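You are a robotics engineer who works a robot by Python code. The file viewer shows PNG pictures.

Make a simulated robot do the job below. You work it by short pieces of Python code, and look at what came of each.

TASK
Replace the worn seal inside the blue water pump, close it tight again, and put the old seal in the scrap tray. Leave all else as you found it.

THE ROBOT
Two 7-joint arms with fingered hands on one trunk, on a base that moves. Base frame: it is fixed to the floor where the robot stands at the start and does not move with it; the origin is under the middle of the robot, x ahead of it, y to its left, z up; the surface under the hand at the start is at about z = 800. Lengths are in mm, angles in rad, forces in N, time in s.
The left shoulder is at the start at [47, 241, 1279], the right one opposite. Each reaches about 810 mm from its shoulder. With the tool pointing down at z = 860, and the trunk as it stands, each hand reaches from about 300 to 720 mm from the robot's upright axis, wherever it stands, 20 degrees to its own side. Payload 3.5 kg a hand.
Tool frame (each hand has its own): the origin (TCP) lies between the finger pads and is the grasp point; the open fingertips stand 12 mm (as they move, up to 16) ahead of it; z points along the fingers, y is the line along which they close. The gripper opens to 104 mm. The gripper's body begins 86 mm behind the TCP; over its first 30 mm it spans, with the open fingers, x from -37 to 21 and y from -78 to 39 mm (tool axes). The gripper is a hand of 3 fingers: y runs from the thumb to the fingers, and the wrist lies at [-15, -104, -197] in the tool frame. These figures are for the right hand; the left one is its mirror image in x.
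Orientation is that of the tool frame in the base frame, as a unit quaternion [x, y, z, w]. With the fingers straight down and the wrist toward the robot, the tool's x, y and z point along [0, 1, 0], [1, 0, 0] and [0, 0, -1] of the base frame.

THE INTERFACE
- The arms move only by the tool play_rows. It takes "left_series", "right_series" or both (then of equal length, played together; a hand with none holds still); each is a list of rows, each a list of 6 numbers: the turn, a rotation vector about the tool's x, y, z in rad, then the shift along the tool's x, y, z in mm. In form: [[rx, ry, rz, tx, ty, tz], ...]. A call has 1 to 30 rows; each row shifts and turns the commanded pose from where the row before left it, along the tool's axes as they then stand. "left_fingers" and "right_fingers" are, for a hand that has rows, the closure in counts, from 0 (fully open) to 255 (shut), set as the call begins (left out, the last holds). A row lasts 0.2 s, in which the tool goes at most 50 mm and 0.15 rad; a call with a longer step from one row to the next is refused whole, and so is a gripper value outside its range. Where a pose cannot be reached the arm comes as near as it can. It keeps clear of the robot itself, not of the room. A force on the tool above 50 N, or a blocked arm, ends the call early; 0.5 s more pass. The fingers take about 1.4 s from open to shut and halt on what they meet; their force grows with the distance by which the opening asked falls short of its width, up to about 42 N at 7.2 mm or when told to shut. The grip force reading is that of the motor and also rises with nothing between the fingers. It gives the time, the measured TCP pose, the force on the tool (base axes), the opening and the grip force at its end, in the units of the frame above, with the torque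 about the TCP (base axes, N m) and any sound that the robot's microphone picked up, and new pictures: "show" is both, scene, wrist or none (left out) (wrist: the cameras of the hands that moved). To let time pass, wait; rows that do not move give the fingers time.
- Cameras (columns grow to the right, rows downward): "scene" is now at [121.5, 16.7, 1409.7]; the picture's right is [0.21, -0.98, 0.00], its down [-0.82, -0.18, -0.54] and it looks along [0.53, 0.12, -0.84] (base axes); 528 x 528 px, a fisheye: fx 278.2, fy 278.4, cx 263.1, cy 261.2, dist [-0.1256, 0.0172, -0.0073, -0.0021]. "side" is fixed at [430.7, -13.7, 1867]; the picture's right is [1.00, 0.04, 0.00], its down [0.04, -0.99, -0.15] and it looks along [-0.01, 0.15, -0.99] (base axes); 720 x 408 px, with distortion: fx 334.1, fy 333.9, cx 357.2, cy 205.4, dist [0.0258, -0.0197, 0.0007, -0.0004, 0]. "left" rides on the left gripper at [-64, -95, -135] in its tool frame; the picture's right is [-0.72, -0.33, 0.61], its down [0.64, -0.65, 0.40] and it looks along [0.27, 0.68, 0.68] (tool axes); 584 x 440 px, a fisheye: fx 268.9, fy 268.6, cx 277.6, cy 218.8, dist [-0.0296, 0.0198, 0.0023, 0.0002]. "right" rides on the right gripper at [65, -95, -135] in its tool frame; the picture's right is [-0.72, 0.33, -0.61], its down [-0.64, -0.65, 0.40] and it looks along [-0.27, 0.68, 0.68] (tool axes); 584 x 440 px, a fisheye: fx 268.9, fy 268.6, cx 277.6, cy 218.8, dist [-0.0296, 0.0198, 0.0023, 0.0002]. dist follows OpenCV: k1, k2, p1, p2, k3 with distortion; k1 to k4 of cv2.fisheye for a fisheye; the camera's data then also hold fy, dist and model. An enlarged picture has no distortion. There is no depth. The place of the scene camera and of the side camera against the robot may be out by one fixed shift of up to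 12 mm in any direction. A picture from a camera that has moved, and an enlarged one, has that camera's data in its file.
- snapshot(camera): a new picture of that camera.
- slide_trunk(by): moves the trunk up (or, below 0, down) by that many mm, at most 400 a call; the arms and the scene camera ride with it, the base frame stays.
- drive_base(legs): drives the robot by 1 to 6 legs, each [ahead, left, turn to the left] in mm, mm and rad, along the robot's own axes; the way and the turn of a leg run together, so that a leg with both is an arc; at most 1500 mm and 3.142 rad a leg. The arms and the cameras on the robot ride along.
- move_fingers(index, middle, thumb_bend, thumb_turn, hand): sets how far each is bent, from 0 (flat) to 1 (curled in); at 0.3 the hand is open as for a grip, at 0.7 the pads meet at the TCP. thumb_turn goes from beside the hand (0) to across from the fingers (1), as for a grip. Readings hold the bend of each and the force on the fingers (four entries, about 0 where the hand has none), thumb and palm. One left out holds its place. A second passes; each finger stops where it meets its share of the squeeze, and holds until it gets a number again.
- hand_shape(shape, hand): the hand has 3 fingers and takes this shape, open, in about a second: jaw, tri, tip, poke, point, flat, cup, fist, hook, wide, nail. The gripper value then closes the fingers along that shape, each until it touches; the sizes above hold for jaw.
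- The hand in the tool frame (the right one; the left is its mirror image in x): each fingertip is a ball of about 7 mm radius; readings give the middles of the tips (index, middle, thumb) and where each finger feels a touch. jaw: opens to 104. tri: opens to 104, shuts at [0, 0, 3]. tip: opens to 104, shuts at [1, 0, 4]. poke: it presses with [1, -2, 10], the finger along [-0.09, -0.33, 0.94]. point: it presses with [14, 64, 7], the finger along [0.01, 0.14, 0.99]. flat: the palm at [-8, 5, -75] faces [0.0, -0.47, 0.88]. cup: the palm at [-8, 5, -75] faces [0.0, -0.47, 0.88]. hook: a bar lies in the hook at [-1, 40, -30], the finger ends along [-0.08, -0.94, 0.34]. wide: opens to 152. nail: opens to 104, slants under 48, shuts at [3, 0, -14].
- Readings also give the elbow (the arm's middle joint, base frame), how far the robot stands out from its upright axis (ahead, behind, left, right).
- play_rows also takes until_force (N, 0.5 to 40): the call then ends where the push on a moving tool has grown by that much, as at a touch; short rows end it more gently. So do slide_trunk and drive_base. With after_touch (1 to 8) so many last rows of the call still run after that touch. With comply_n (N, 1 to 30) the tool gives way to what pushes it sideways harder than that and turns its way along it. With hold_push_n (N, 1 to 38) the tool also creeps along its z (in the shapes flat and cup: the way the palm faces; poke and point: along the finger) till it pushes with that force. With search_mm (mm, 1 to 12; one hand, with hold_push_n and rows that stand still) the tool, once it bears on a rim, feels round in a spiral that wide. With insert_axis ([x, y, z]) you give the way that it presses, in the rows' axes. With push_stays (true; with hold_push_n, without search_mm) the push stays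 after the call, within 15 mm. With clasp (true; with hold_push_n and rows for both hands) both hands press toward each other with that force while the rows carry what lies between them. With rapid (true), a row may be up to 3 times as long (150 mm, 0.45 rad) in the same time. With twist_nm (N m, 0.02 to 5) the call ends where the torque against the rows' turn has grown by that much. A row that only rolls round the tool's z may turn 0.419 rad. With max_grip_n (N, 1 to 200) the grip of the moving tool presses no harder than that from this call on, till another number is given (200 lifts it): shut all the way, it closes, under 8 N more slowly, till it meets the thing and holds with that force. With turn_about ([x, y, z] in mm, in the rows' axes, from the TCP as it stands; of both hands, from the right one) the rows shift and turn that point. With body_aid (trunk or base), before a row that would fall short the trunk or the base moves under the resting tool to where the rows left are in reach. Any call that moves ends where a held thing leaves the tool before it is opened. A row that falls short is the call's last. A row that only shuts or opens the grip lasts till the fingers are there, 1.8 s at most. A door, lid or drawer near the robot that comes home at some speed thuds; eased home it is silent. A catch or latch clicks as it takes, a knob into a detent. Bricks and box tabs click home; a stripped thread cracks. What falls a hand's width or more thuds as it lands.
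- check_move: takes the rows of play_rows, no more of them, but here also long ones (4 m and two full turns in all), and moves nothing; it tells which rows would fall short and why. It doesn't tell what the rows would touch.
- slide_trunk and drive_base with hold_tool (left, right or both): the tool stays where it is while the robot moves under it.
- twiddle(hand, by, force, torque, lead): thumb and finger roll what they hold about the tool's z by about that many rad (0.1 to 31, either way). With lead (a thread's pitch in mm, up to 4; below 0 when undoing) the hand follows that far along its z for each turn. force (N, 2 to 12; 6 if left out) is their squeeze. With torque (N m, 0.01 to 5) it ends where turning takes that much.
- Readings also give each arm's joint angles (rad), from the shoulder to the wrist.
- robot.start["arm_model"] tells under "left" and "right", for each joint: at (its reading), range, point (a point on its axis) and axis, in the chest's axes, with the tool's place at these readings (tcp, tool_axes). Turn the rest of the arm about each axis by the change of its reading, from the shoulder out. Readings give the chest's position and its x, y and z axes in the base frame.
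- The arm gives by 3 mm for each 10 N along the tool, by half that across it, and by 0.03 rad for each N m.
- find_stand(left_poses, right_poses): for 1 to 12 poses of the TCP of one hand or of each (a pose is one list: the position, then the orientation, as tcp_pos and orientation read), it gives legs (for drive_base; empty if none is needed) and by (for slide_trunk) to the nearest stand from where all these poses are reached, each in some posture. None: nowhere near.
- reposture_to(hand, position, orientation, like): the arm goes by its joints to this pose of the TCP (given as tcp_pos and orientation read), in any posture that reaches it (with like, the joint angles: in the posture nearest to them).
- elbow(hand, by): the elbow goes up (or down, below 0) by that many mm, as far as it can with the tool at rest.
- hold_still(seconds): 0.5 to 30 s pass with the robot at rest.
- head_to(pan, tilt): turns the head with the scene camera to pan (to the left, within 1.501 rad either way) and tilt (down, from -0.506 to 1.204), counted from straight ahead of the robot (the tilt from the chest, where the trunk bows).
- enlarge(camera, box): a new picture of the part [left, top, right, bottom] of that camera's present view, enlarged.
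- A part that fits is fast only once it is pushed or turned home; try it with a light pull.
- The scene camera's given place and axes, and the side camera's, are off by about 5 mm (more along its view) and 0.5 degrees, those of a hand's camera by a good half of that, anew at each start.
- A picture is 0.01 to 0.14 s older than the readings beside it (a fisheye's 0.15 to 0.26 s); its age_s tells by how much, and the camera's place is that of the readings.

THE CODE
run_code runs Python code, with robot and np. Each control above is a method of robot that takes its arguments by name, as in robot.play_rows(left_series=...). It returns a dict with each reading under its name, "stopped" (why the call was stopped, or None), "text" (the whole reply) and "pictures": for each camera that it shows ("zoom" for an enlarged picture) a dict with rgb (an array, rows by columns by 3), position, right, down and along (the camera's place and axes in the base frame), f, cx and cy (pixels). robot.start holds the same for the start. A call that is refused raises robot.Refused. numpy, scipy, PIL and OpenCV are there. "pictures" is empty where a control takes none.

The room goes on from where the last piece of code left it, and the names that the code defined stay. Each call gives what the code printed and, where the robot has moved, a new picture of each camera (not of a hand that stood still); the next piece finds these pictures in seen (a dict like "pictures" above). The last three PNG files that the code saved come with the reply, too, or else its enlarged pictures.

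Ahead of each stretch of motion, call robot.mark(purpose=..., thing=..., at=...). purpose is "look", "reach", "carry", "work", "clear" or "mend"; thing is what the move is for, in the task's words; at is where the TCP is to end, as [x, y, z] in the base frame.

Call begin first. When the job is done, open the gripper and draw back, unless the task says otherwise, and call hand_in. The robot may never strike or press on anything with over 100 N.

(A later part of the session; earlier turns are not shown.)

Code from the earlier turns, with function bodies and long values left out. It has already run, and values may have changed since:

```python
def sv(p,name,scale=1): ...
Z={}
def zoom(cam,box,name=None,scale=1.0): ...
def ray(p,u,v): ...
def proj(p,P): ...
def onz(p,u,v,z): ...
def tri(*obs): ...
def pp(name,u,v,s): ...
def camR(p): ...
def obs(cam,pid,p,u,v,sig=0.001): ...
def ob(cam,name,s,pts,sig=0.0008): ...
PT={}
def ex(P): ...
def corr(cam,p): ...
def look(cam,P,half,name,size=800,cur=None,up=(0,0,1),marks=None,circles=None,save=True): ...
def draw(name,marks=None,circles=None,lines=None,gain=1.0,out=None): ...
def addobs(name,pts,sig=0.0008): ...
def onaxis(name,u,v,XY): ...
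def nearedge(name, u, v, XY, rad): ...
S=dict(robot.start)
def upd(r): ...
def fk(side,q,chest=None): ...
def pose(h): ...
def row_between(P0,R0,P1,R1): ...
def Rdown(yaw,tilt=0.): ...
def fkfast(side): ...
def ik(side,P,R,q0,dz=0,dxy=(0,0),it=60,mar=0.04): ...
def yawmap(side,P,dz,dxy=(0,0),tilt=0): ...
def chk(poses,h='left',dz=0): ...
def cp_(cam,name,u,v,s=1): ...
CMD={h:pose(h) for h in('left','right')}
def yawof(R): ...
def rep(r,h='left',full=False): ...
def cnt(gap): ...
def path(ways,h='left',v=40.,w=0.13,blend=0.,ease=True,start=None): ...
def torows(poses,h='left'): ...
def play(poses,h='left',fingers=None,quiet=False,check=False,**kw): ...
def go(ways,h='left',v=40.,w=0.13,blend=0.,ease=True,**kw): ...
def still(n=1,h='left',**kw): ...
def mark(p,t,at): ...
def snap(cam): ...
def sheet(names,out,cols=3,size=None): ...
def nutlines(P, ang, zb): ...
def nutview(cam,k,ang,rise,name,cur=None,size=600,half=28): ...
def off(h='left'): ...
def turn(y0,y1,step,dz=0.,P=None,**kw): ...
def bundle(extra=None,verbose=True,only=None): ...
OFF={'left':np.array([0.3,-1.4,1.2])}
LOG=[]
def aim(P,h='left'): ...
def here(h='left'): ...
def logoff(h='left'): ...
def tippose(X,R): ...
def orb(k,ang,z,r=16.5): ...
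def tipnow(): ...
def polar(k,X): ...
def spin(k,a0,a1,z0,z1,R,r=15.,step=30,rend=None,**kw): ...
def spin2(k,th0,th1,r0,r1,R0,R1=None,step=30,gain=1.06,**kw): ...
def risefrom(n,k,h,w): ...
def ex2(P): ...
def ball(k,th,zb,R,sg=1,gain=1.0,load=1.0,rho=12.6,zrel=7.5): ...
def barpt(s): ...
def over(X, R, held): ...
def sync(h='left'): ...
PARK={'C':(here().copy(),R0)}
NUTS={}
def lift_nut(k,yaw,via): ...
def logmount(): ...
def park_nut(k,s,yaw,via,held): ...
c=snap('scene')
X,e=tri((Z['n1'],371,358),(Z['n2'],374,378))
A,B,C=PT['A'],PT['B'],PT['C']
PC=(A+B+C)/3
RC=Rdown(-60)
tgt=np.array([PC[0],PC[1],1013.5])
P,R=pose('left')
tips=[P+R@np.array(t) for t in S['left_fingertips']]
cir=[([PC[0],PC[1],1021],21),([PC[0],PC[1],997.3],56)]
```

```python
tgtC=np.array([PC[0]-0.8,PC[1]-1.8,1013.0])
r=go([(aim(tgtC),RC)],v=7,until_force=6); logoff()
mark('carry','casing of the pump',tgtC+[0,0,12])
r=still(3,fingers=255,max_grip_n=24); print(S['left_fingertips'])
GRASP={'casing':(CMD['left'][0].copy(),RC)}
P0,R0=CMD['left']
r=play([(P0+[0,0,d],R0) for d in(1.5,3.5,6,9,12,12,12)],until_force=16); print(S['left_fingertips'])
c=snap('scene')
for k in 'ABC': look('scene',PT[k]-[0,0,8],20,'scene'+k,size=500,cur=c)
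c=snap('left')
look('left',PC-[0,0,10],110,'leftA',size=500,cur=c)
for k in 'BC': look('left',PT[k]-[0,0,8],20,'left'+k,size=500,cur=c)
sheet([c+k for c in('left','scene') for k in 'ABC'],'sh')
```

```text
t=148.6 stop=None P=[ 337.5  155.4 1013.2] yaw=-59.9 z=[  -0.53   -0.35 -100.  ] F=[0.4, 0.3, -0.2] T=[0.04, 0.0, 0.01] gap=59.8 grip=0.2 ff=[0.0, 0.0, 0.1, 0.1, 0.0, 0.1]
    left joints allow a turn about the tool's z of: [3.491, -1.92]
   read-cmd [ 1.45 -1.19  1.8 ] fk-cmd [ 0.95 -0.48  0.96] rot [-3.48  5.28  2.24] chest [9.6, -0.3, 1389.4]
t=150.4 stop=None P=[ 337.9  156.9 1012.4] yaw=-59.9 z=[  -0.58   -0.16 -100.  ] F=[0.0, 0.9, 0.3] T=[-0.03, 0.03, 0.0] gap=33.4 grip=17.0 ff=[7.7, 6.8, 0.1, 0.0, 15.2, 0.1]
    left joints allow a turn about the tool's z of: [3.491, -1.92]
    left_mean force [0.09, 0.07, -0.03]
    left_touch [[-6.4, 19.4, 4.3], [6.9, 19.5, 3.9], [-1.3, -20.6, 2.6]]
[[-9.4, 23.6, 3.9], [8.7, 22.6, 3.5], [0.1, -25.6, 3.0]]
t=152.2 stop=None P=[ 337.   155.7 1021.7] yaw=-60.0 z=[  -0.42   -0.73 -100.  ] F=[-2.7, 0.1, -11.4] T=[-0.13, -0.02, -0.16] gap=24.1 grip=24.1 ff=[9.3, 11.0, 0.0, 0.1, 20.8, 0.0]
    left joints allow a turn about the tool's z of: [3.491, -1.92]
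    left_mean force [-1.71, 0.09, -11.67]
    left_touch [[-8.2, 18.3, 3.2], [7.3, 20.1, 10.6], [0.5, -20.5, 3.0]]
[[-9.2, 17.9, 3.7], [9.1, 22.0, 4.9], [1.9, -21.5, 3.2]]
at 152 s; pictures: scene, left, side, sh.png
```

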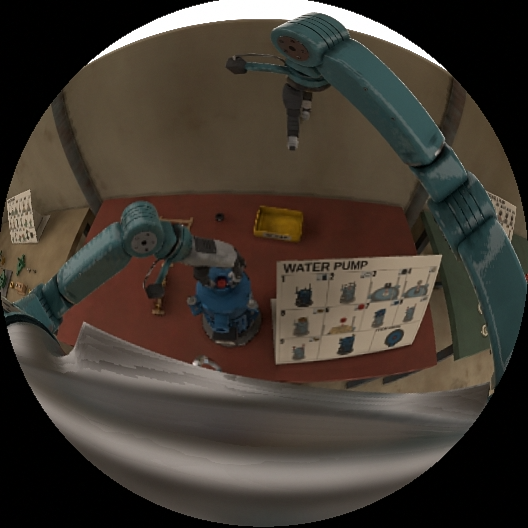

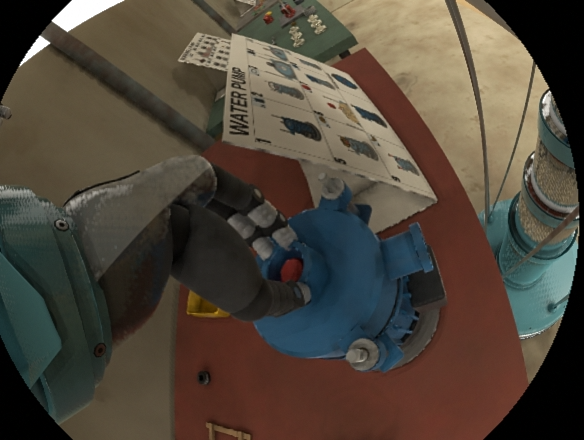

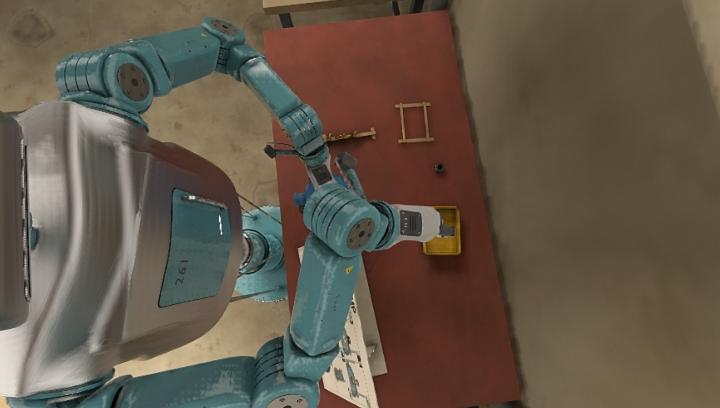

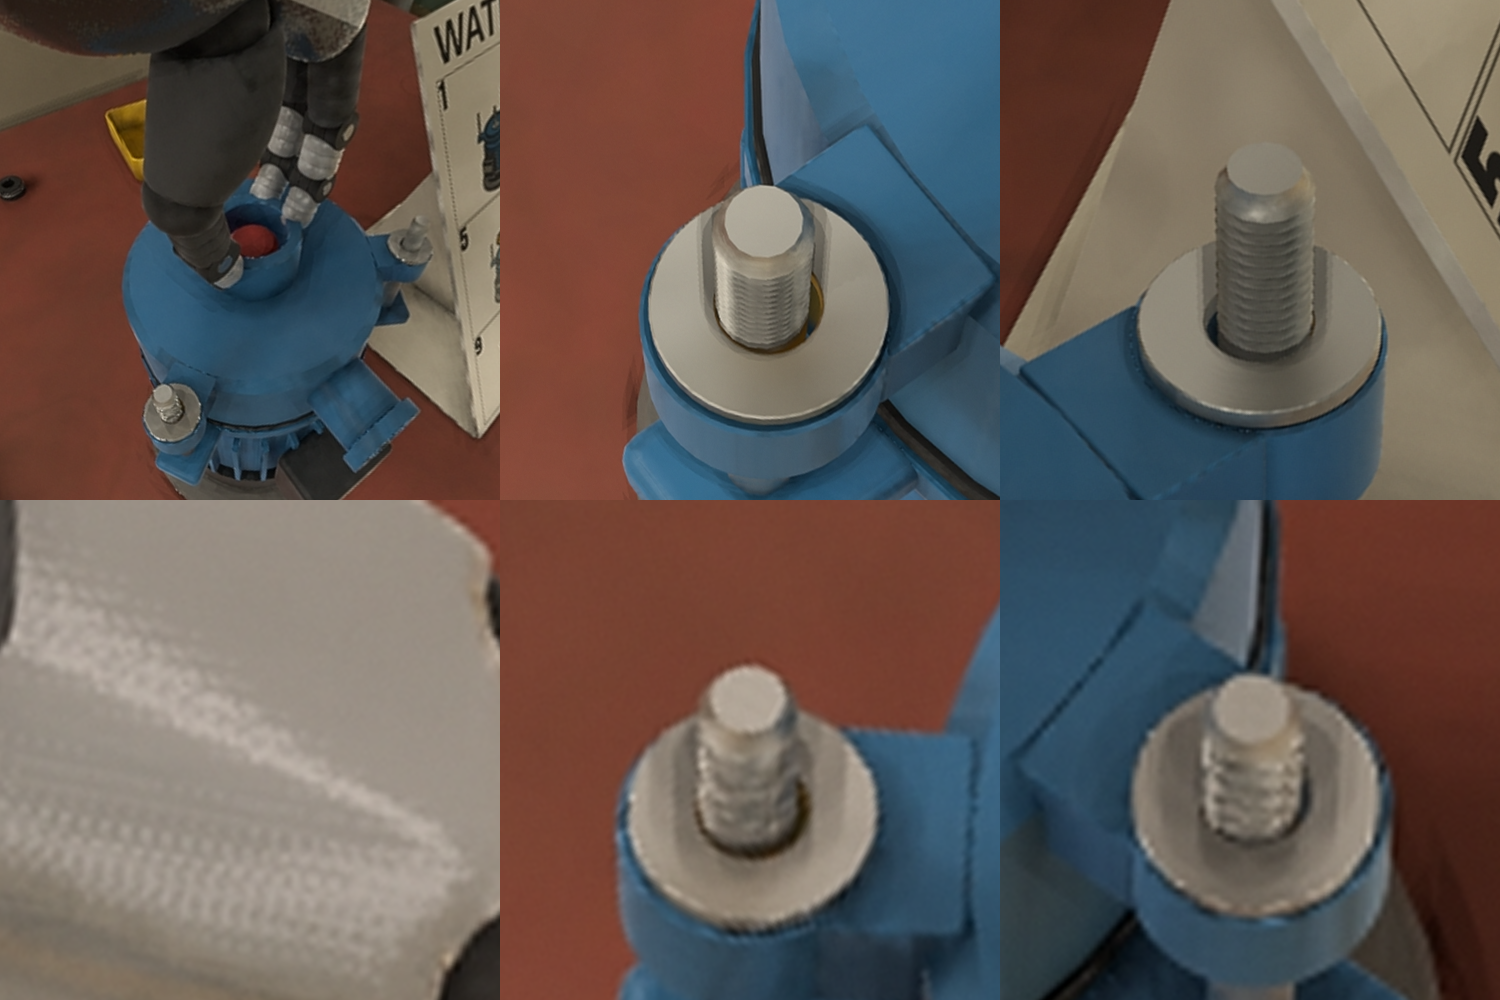

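```python
P,R=pose('left'); tips=[P+R@np.array(t) for t in S['left_fingertips']]
cir=[([PC[0],PC[1],1021],21),([PC[0],PC[1],953.9],60),([PC[0],PC[1],950.5],60)]
look('left',tgt+[0,0,5],40,'n1',size=750,marks=tips,circles=cir); look('scene',tgt+[0,0,5],40,'n2',size=750,marks=tips,circles=cir)
look('left',PC+[-55,20,-55],45,'n3',size=750,circles=cir); look('scene',PC+[-45,-30,-55],45,'n4',size=750,circles=cir); sheet(['n1','n2','n3','n4'],'sh',cols=2)
```

```text
at 152 s; pictures: sh.png
```

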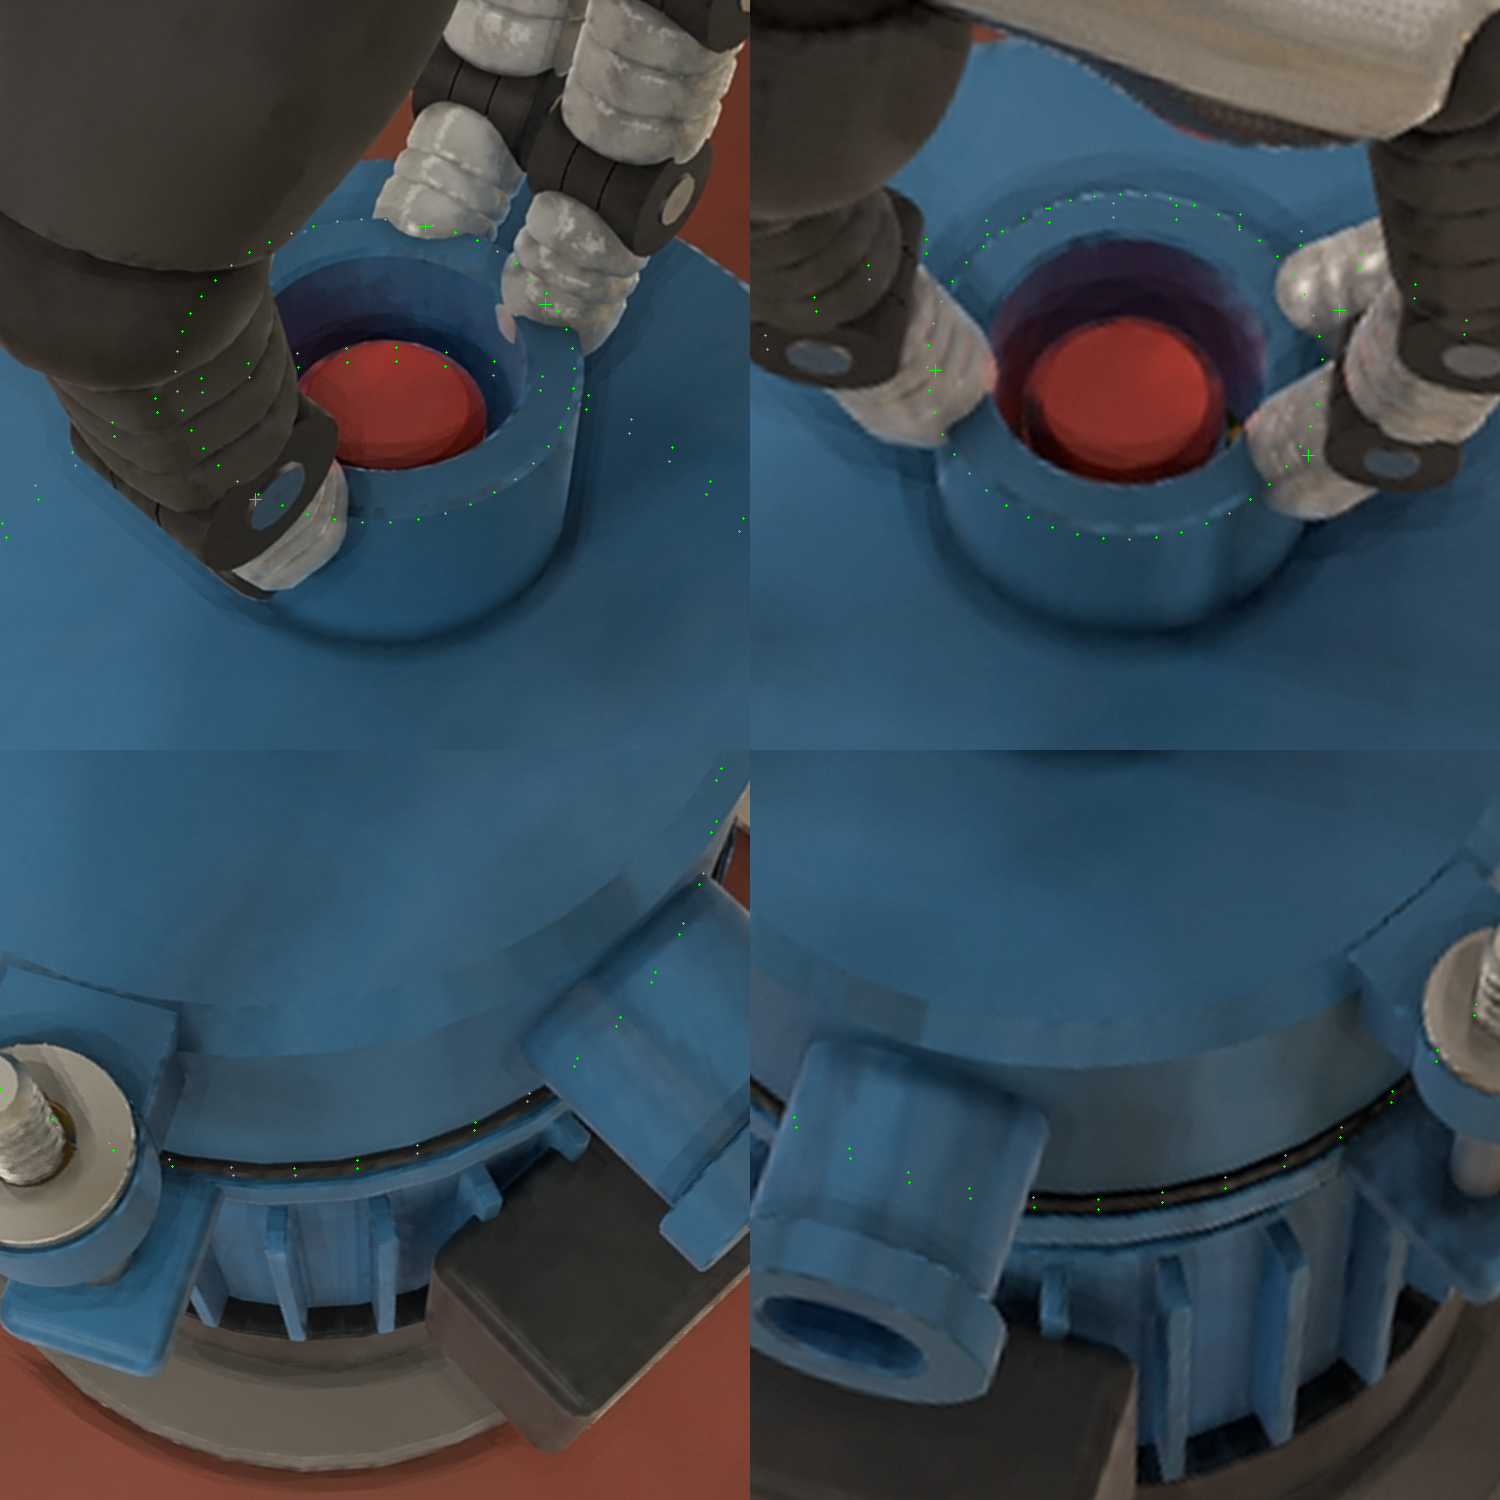

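```python
r=upd(robot.hold_still(seconds=0.8)); rep(r); print(S['left_fingertips'],S['left_bend'])
```

```text
t=153.1 stop=None P=[ 337.   155.7 1021.7] yaw=-60.0 z=[  -0.48   -0.54 -100.  ] F=[-3.7, 0.2, -11.5] T=[-0.11, -0.04, -0.13] gap=24.0 grip=24.2 ff=[9.4, 10.9, 0.1, 0.0, 20.8, 0.1]
    left_mean force [-2.65, -0.4, -11.21]
    left_touch [[-7.5, 17.4, 4.2], [6.8, 20.1, 11.1], [0.6, -19.6, 3.3]]
[[-9.2, 17.9, 3.7], [9.1, 22.0, 4.9], [1.9, -21.5, 3.2]] [0.61, 0.58, 0.58, 1.0]
at 153 s; pictures: scene, side
```

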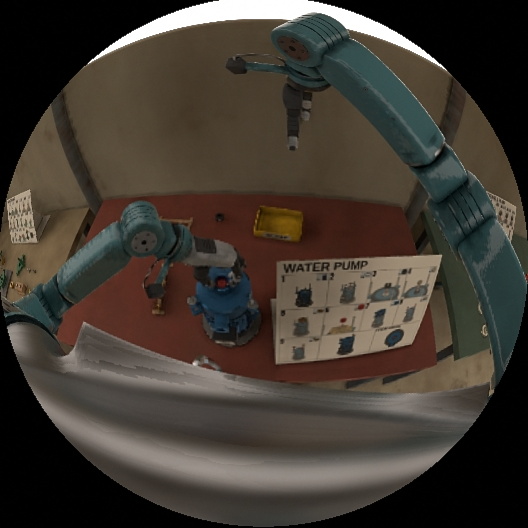

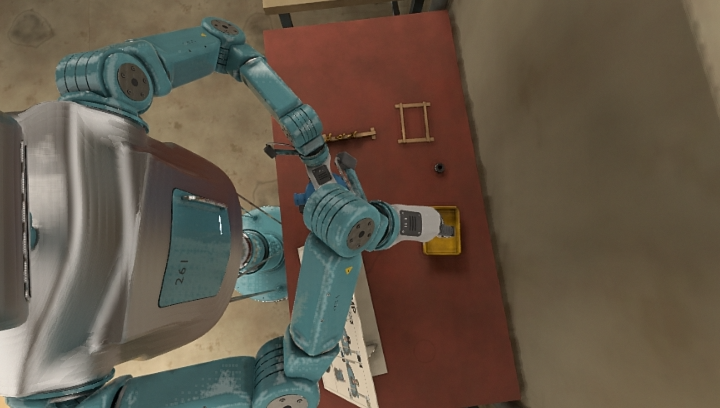

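```python
def lugc(k,dz=0): return [([PT[k][0],PT[k][1],PT[k][2]],3),([PT[k][0],PT[k][1],PT[k][2]-18.2+dz],10,(255,0,255))]
look('right',A-[0,0,15],50,'n1',size=750,circles=lugc('A')); look('side',A-[0,0,15],60,'n2',size=750,circles=lugc('A'))
c=snap('left')
look('left',B-[0,0,25],35,'n3',size=750,circles=lugc('B'),cur=c); look('left',C-[0,0,25],35,'n4',size=750,circles=lugc('C'),cur=c); sheet(['n1','n2','n3','n4'],'sh',cols=2)
```

```text
at 153 s; pictures: sh.png
```

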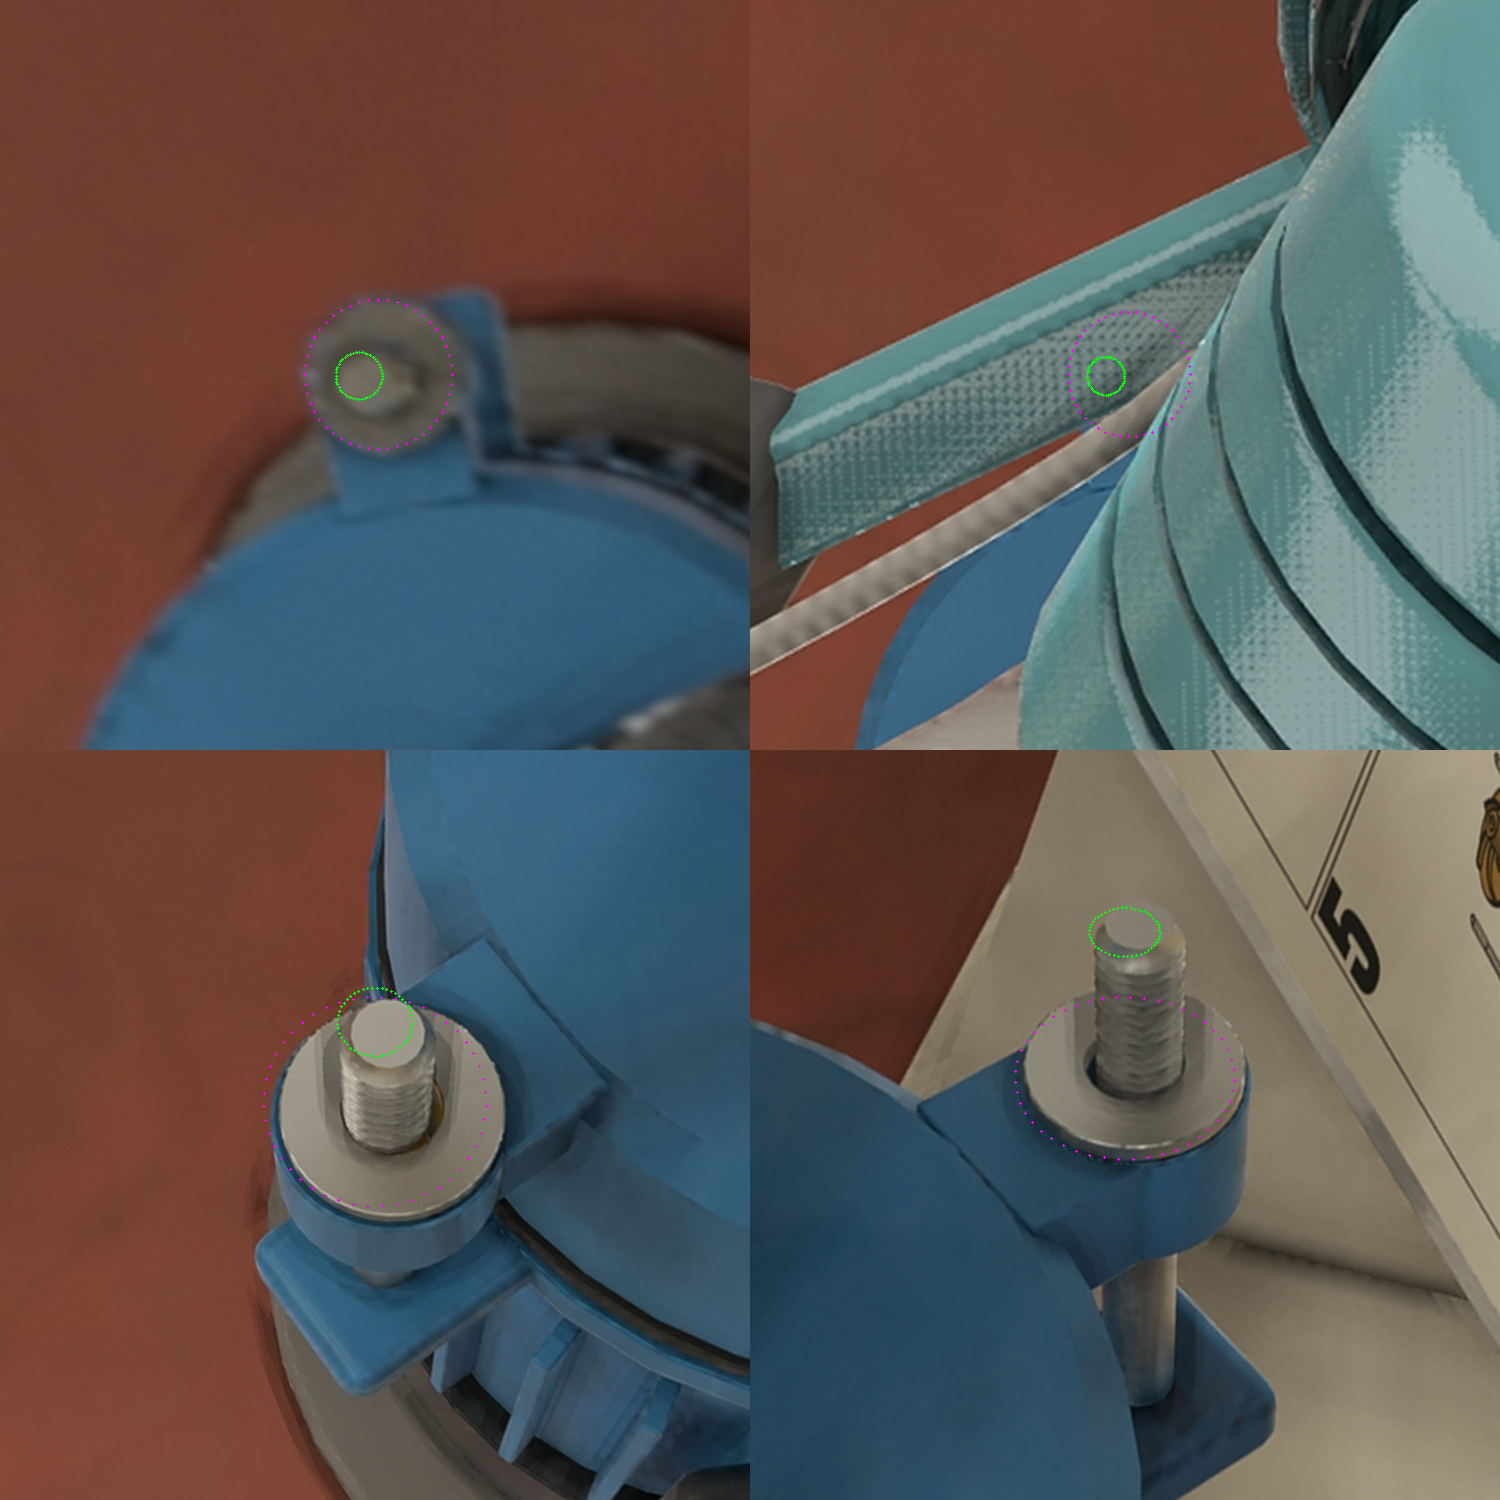

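```python
tgtC=np.array([PC[0]-1.5,PC[1]-1.2,1009.3])
mark('mend','casing of the pump',tgtC)
P0,R0=CMD['left']
r=play([(P0+[-0.7,0.3,-3.5],R0)],quiet=True)
r=play([(P0+[-0.7,0.3,-3.5],R0)]*2+path([(aim(tgtC),RC)],start=(P0+[-0.7,0.3,-3.5],R0),v=4),fingers=cnt(52),max_grip_n=14); print(S['left_fingertips'])
r=still(6,fingers=255,max_grip_n=14); print(S['left_fingertips'])
GRASP={'casing':(CMD['left'][0].copy(),RC)}
mark('carry','casing of the pump',tgtC+[0,0,6])
P0,R0=CMD['left']
for d in(2,4,6):
    r=play([(P0+[0,0,d-1],R0)]+[(P0+[0,0,d],R0)]*3); print(S['left_fingertips'])
P,R=pose('left'); tips=[P+R@np.array(t) for t in S['left_fingertips']]
look('left',tgt+[0,0,5],40,'n1',size=750,marks=tips,circles=cir); look('scene',tgt+[0,0,5],40,'n2',size=750,marks=tips,circles=cir)
c=snap('left')
look('left',B-[0,0,25],35,'n3',size=750,circles=lugc('B'),cur=c); look('left',C-[0,0,25],35,'n4',size=750,circles=lugc('C'),cur=c); sheet(['n1','n2','n3','n4'],'sh',cols=2)
```

```text
t=156.9 stop=None P=[ 337.2  155.4 1010.2] yaw=-60.1 z=[   0.01   -0.82 -100.  ] F=[0.5, 0.2, -0.3] T=[0.02, -0.01, -0.01] gap=51.5 grip=0.1 ff=[0.0, 0.1, 0.0, 0.0, 0.0, 0.1]
    left joints allow a turn about the tool's z of: [3.491, -1.92]
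[[-9.2, 32.5, 4.6], [9.8, 32.9, 4.7], [-0.2, -33.6, 4.0]]
t=159.1 stop=None P=[ 337.   155.3 1010.2] yaw=-60.1 z=[   0.01   -0.82 -100.  ] F=[-0.6, -1.7, -0.1] T=[0.0, -0.03, -0.02] gap=33.4 grip=9.8 ff=[4.0, 4.2, 0.0, 0.0, 8.1, 0.0]
    left joints allow a turn about the tool's z of: [3.491, -1.92]
    left_mean force [-0.47, -0.07, -0.01]
    left_touch [[-6.0, 19.1, 4.0], [8.5, 19.7, 4.4], [0.2, -19.8, 3.1]]
[[-7.7, 22.7, 3.4], [7.5, 25.4, 3.9], [-0.1, -25.6, 2.4]]
t=160.4 stop=None P=[ 336.7  155.4 1010.4] yaw=-60.1 z=[   0.01   -0.82 -100.  ] F=[-0.8, 0.7, -1.7] T=[0.01, 0.0, -0.09] gap=33.4 grip=13.8 ff=[4.0, 4.6, 0.1, 0.0, 9.1, 0.1]
    left joints allow a turn about the tool's z of: [3.491, -1.92]
    left_mean force [-0.55, -0.05, -1.91]
    left_touch [[-6.2, 19.0, 4.0], [7.7, 19.6, 3.9], [0.1, -19.9, 2.7]]
[[-7.7, 22.7, 3.4], [9.1, 25.2, 3.7], [-0.1, -25.2, 2.8]]
t=161.4 stop=None P=[ 335.5  156.6 1013.9] yaw=-60.1 z=[  0.06  -1.02 -99.99] F=[-2.0, 0.3, -2.0] T=[-0.05, 0.0, -0.04] gap=26.8 grip=14.2 ff=[5.8, 6.3, 0.1, 0.1, 11.9, 0.0]
    left joints allow a turn about the tool's z of: [3.491, -1.92]
    left_mean force [-2.06, -0.27, -1.77]
    left_touch [[-8.5, 18.0, 3.5], [7.1, 20.6, 9.9], [0.0, -19.5, 2.9]]
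[[-8.7, 18.9, 3.8], [8.8, 22.7, 4.2], [-0.4, -20.7, 3.6]]
t=162.7 stop=None P=[ 336.   157.2 1014.4] yaw=-60.2 z=[   0.05   -0.19 -100.  ] F=[-0.1, -1.4, -1.2] T=[-0.05, -0.06, -0.05] gap=25.6 grip=11.8 ff=[6.4, 6.6, 0.0, 0.0, 9.9, 0.0]
    left joints allow a turn about the tool's z of: [3.491, -1.92]
    left_mean force [-0.42, -0.54, -1.1]
    left_touch [[-8.2, 17.8, 5.2], [7.0, 21.0, 9.8], [0.6, -19.1, 2.8]]
[[-8.7, 18.9, 3.8], [8.9, 22.6, 5.0], [1.1, -21.5, 2.9]]
at 163 s; pictures: scene, left, side, sh.png
```

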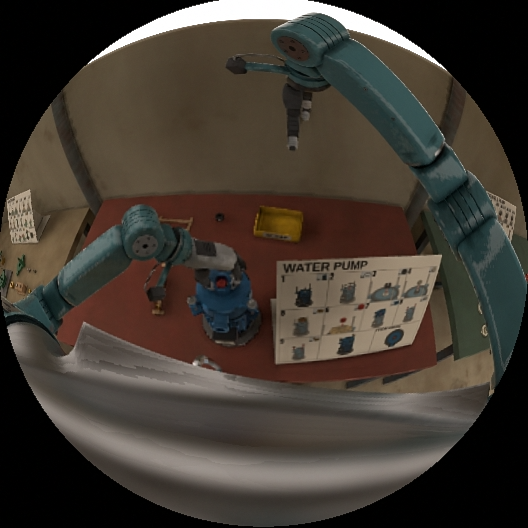

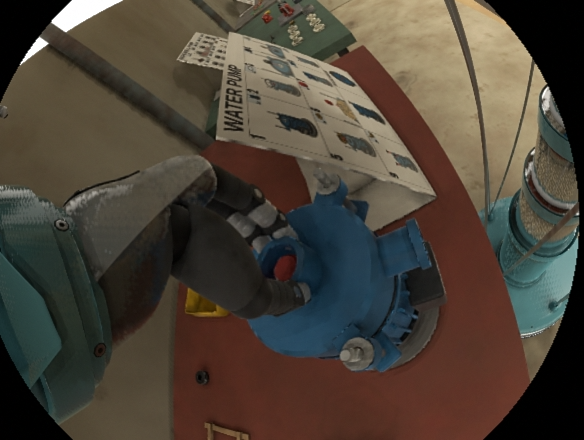

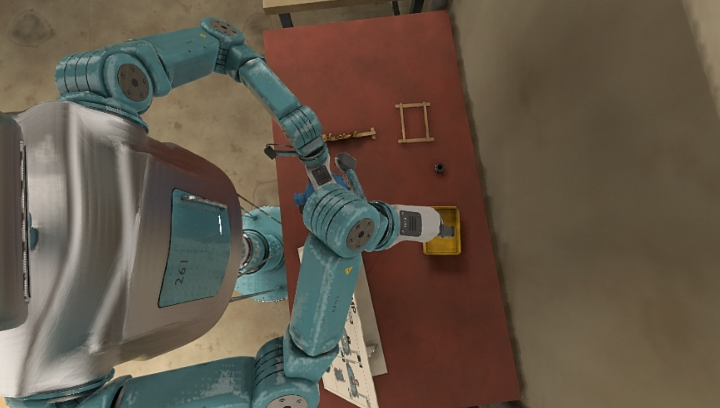

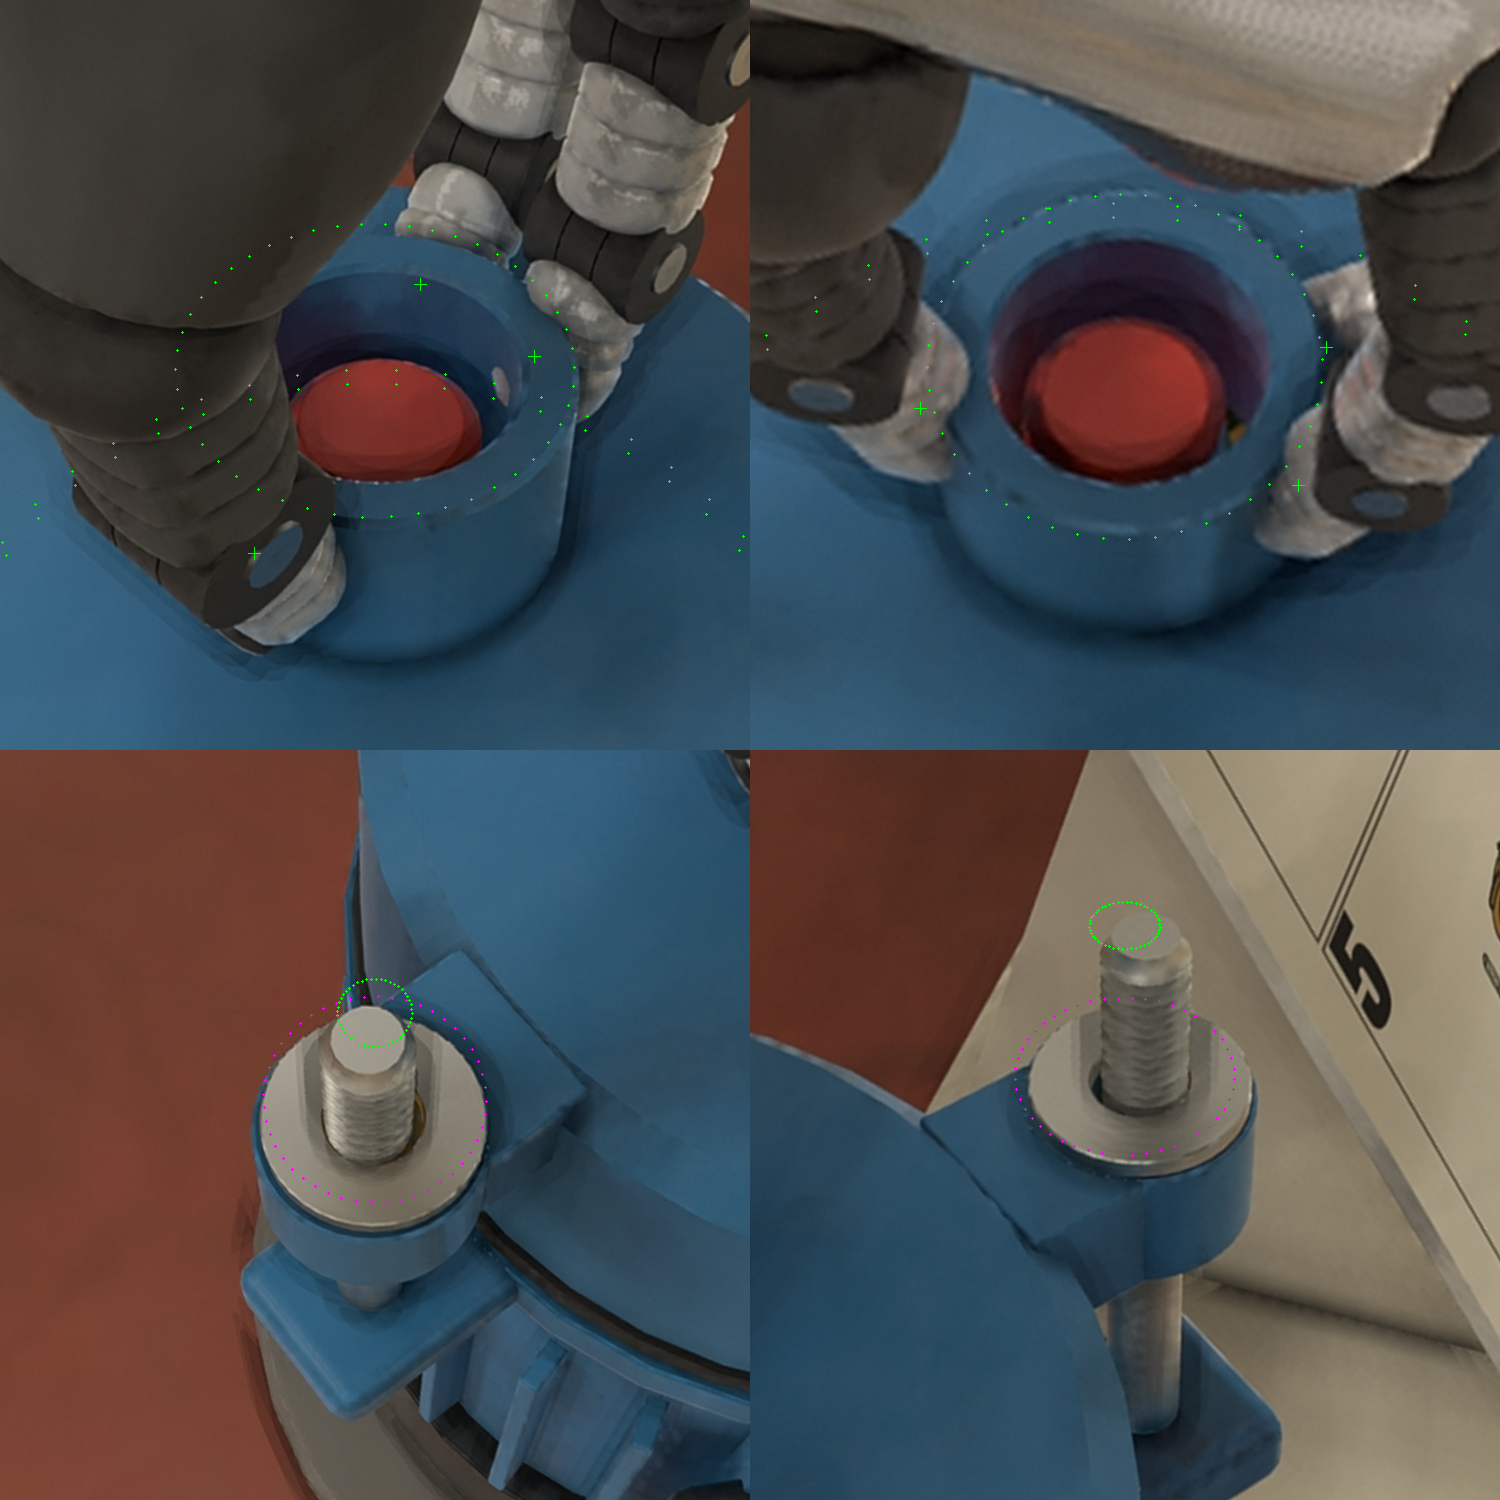

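```python
r=still(3,fingers=255,max_grip_n=26); print(S['left_fingertips'])
for d in(8.5,11,13.5):
    r=play([(P0+[0,0,d-1.2],R0)]+[(P0+[0,0,d],R0)]*3); print(S['left_fingertips'])
P,R=pose('left'); tips=[P+R@np.array(t) for t in S['left_fingertips']]
look('left',tgt+[0,0,5],40,'n1',size=750,marks=tips,circles=cir); look('scene',tgt+[0,0,5],40,'n2',size=750,marks=tips,circles=cir)
c=snap('left')
look('left',B-[0,0,25],35,'n3',size=750,circles=lugc('B'),cur=c); look('left',C-[0,0,25],35,'n4',size=750,circles=lugc('C'),cur=c); sheet(['n1','n2','n3','n4'],'sh',cols=2)
```

```text
t=163.8 stop=None P=[ 335.8  157.2 1014.2] yaw=-60.2 z=[   0.1    -0.39 -100.  ] F=[0.4, -1.7, -1.5] T=[-0.15, -0.06, -0.08] gap=24.1 grip=25.4 ff=[11.4, 12.0, 0.1, 0.1, 19.6, 0.0]
    left joints allow a turn about the tool's z of: [3.491, -1.92]
    left_mean force [-0.23, -0.31, -1.2]
    left_touch [[-6.9, 17.4, 6.9], [6.4, 20.8, 10.2], [0.5, -18.8, 2.0]]
[[-9.5, 17.8, 3.7], [9.0, 23.2, 3.4], [1.1, -21.5, 2.9]]
t=165.1 stop=None P=[ 336.2  156.6 1017.4] yaw=-60.2 z=[   0.1    -0.39 -100.  ] F=[-3.0, 1.1, -1.3] T=[-0.01, 0.11, -0.06] gap=22.1 grip=25.8 ff=[12.5, 11.2, 0.1, 0.0, 25.3, 0.0]
    left joints allow a turn about the tool's z of: [3.491, -1.92]
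    left_mean force [-2.27, -0.01, -2.94]
    left_touch [[-10.3, 17.2, 4.8], [6.6, 20.4, 8.7], [1.2, -19.1, 2.6]]
[[-11.5, 18.4, 4.3], [8.0, 23.1, 4.9], [1.1, -21.5, 2.9]]
t=166.0 stop=None P=[ 334.3  155.7 1019.7] yaw=-60.3 z=[  -0.23   -0.68 -100.  ] F=[-5.1, -1.9, -0.9] T=[-0.15, -0.01, -0.14] gap=21.4 grip=26.4 ff=[11.3, 14.5, 0.0, 0.1, 24.8, 0.0]
    left joints allow a turn about the tool's z of: [3.491, -1.92]
    left_mean force [-5.17, -2.05, -0.98]
    left_touch [[-8.1, 16.1, 5.4], [6.0, 20.4, 9.1], [3.3, -20.1, 3.9]]
[[-10.5, 15.3, 3.9], [7.4, 22.4, 5.7], [2.8, -21.0, 2.7]]
t=167.3 stop=stopped in row 4 (left hand): the held thing left the tool; the commanded pose is now the measured one P=[ 337.7  156.1 1030.4] yaw=-60.1 z=[  0.79  -0.62 -99.99] F=[-0.9, 1.9, 5.0] T=[-0.04, -0.04, -0.03] gap=2.3 grip=0.1 ff=[2.5, 4.1, 0.0, 0.0, 0.0, 0.1]
    left joints allow a turn about the tool's z of: [3.491, -1.92] | stopped in row 4 (left hand): the held thing left the tool; the commanded pose is now the measured one
    left_mean force [-0.46, 0.96, 9.37]
    left_touch [[-13.4, 9.4, 8.9], [12.6, 10.4, 7.6], None]
[[-8.2, 5.7, 3.1], [8.8, 5.8, 2.2], [0.4, -8.8, 3.2]]
at 167 s; pictures: scene, left, side, sh.png
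```

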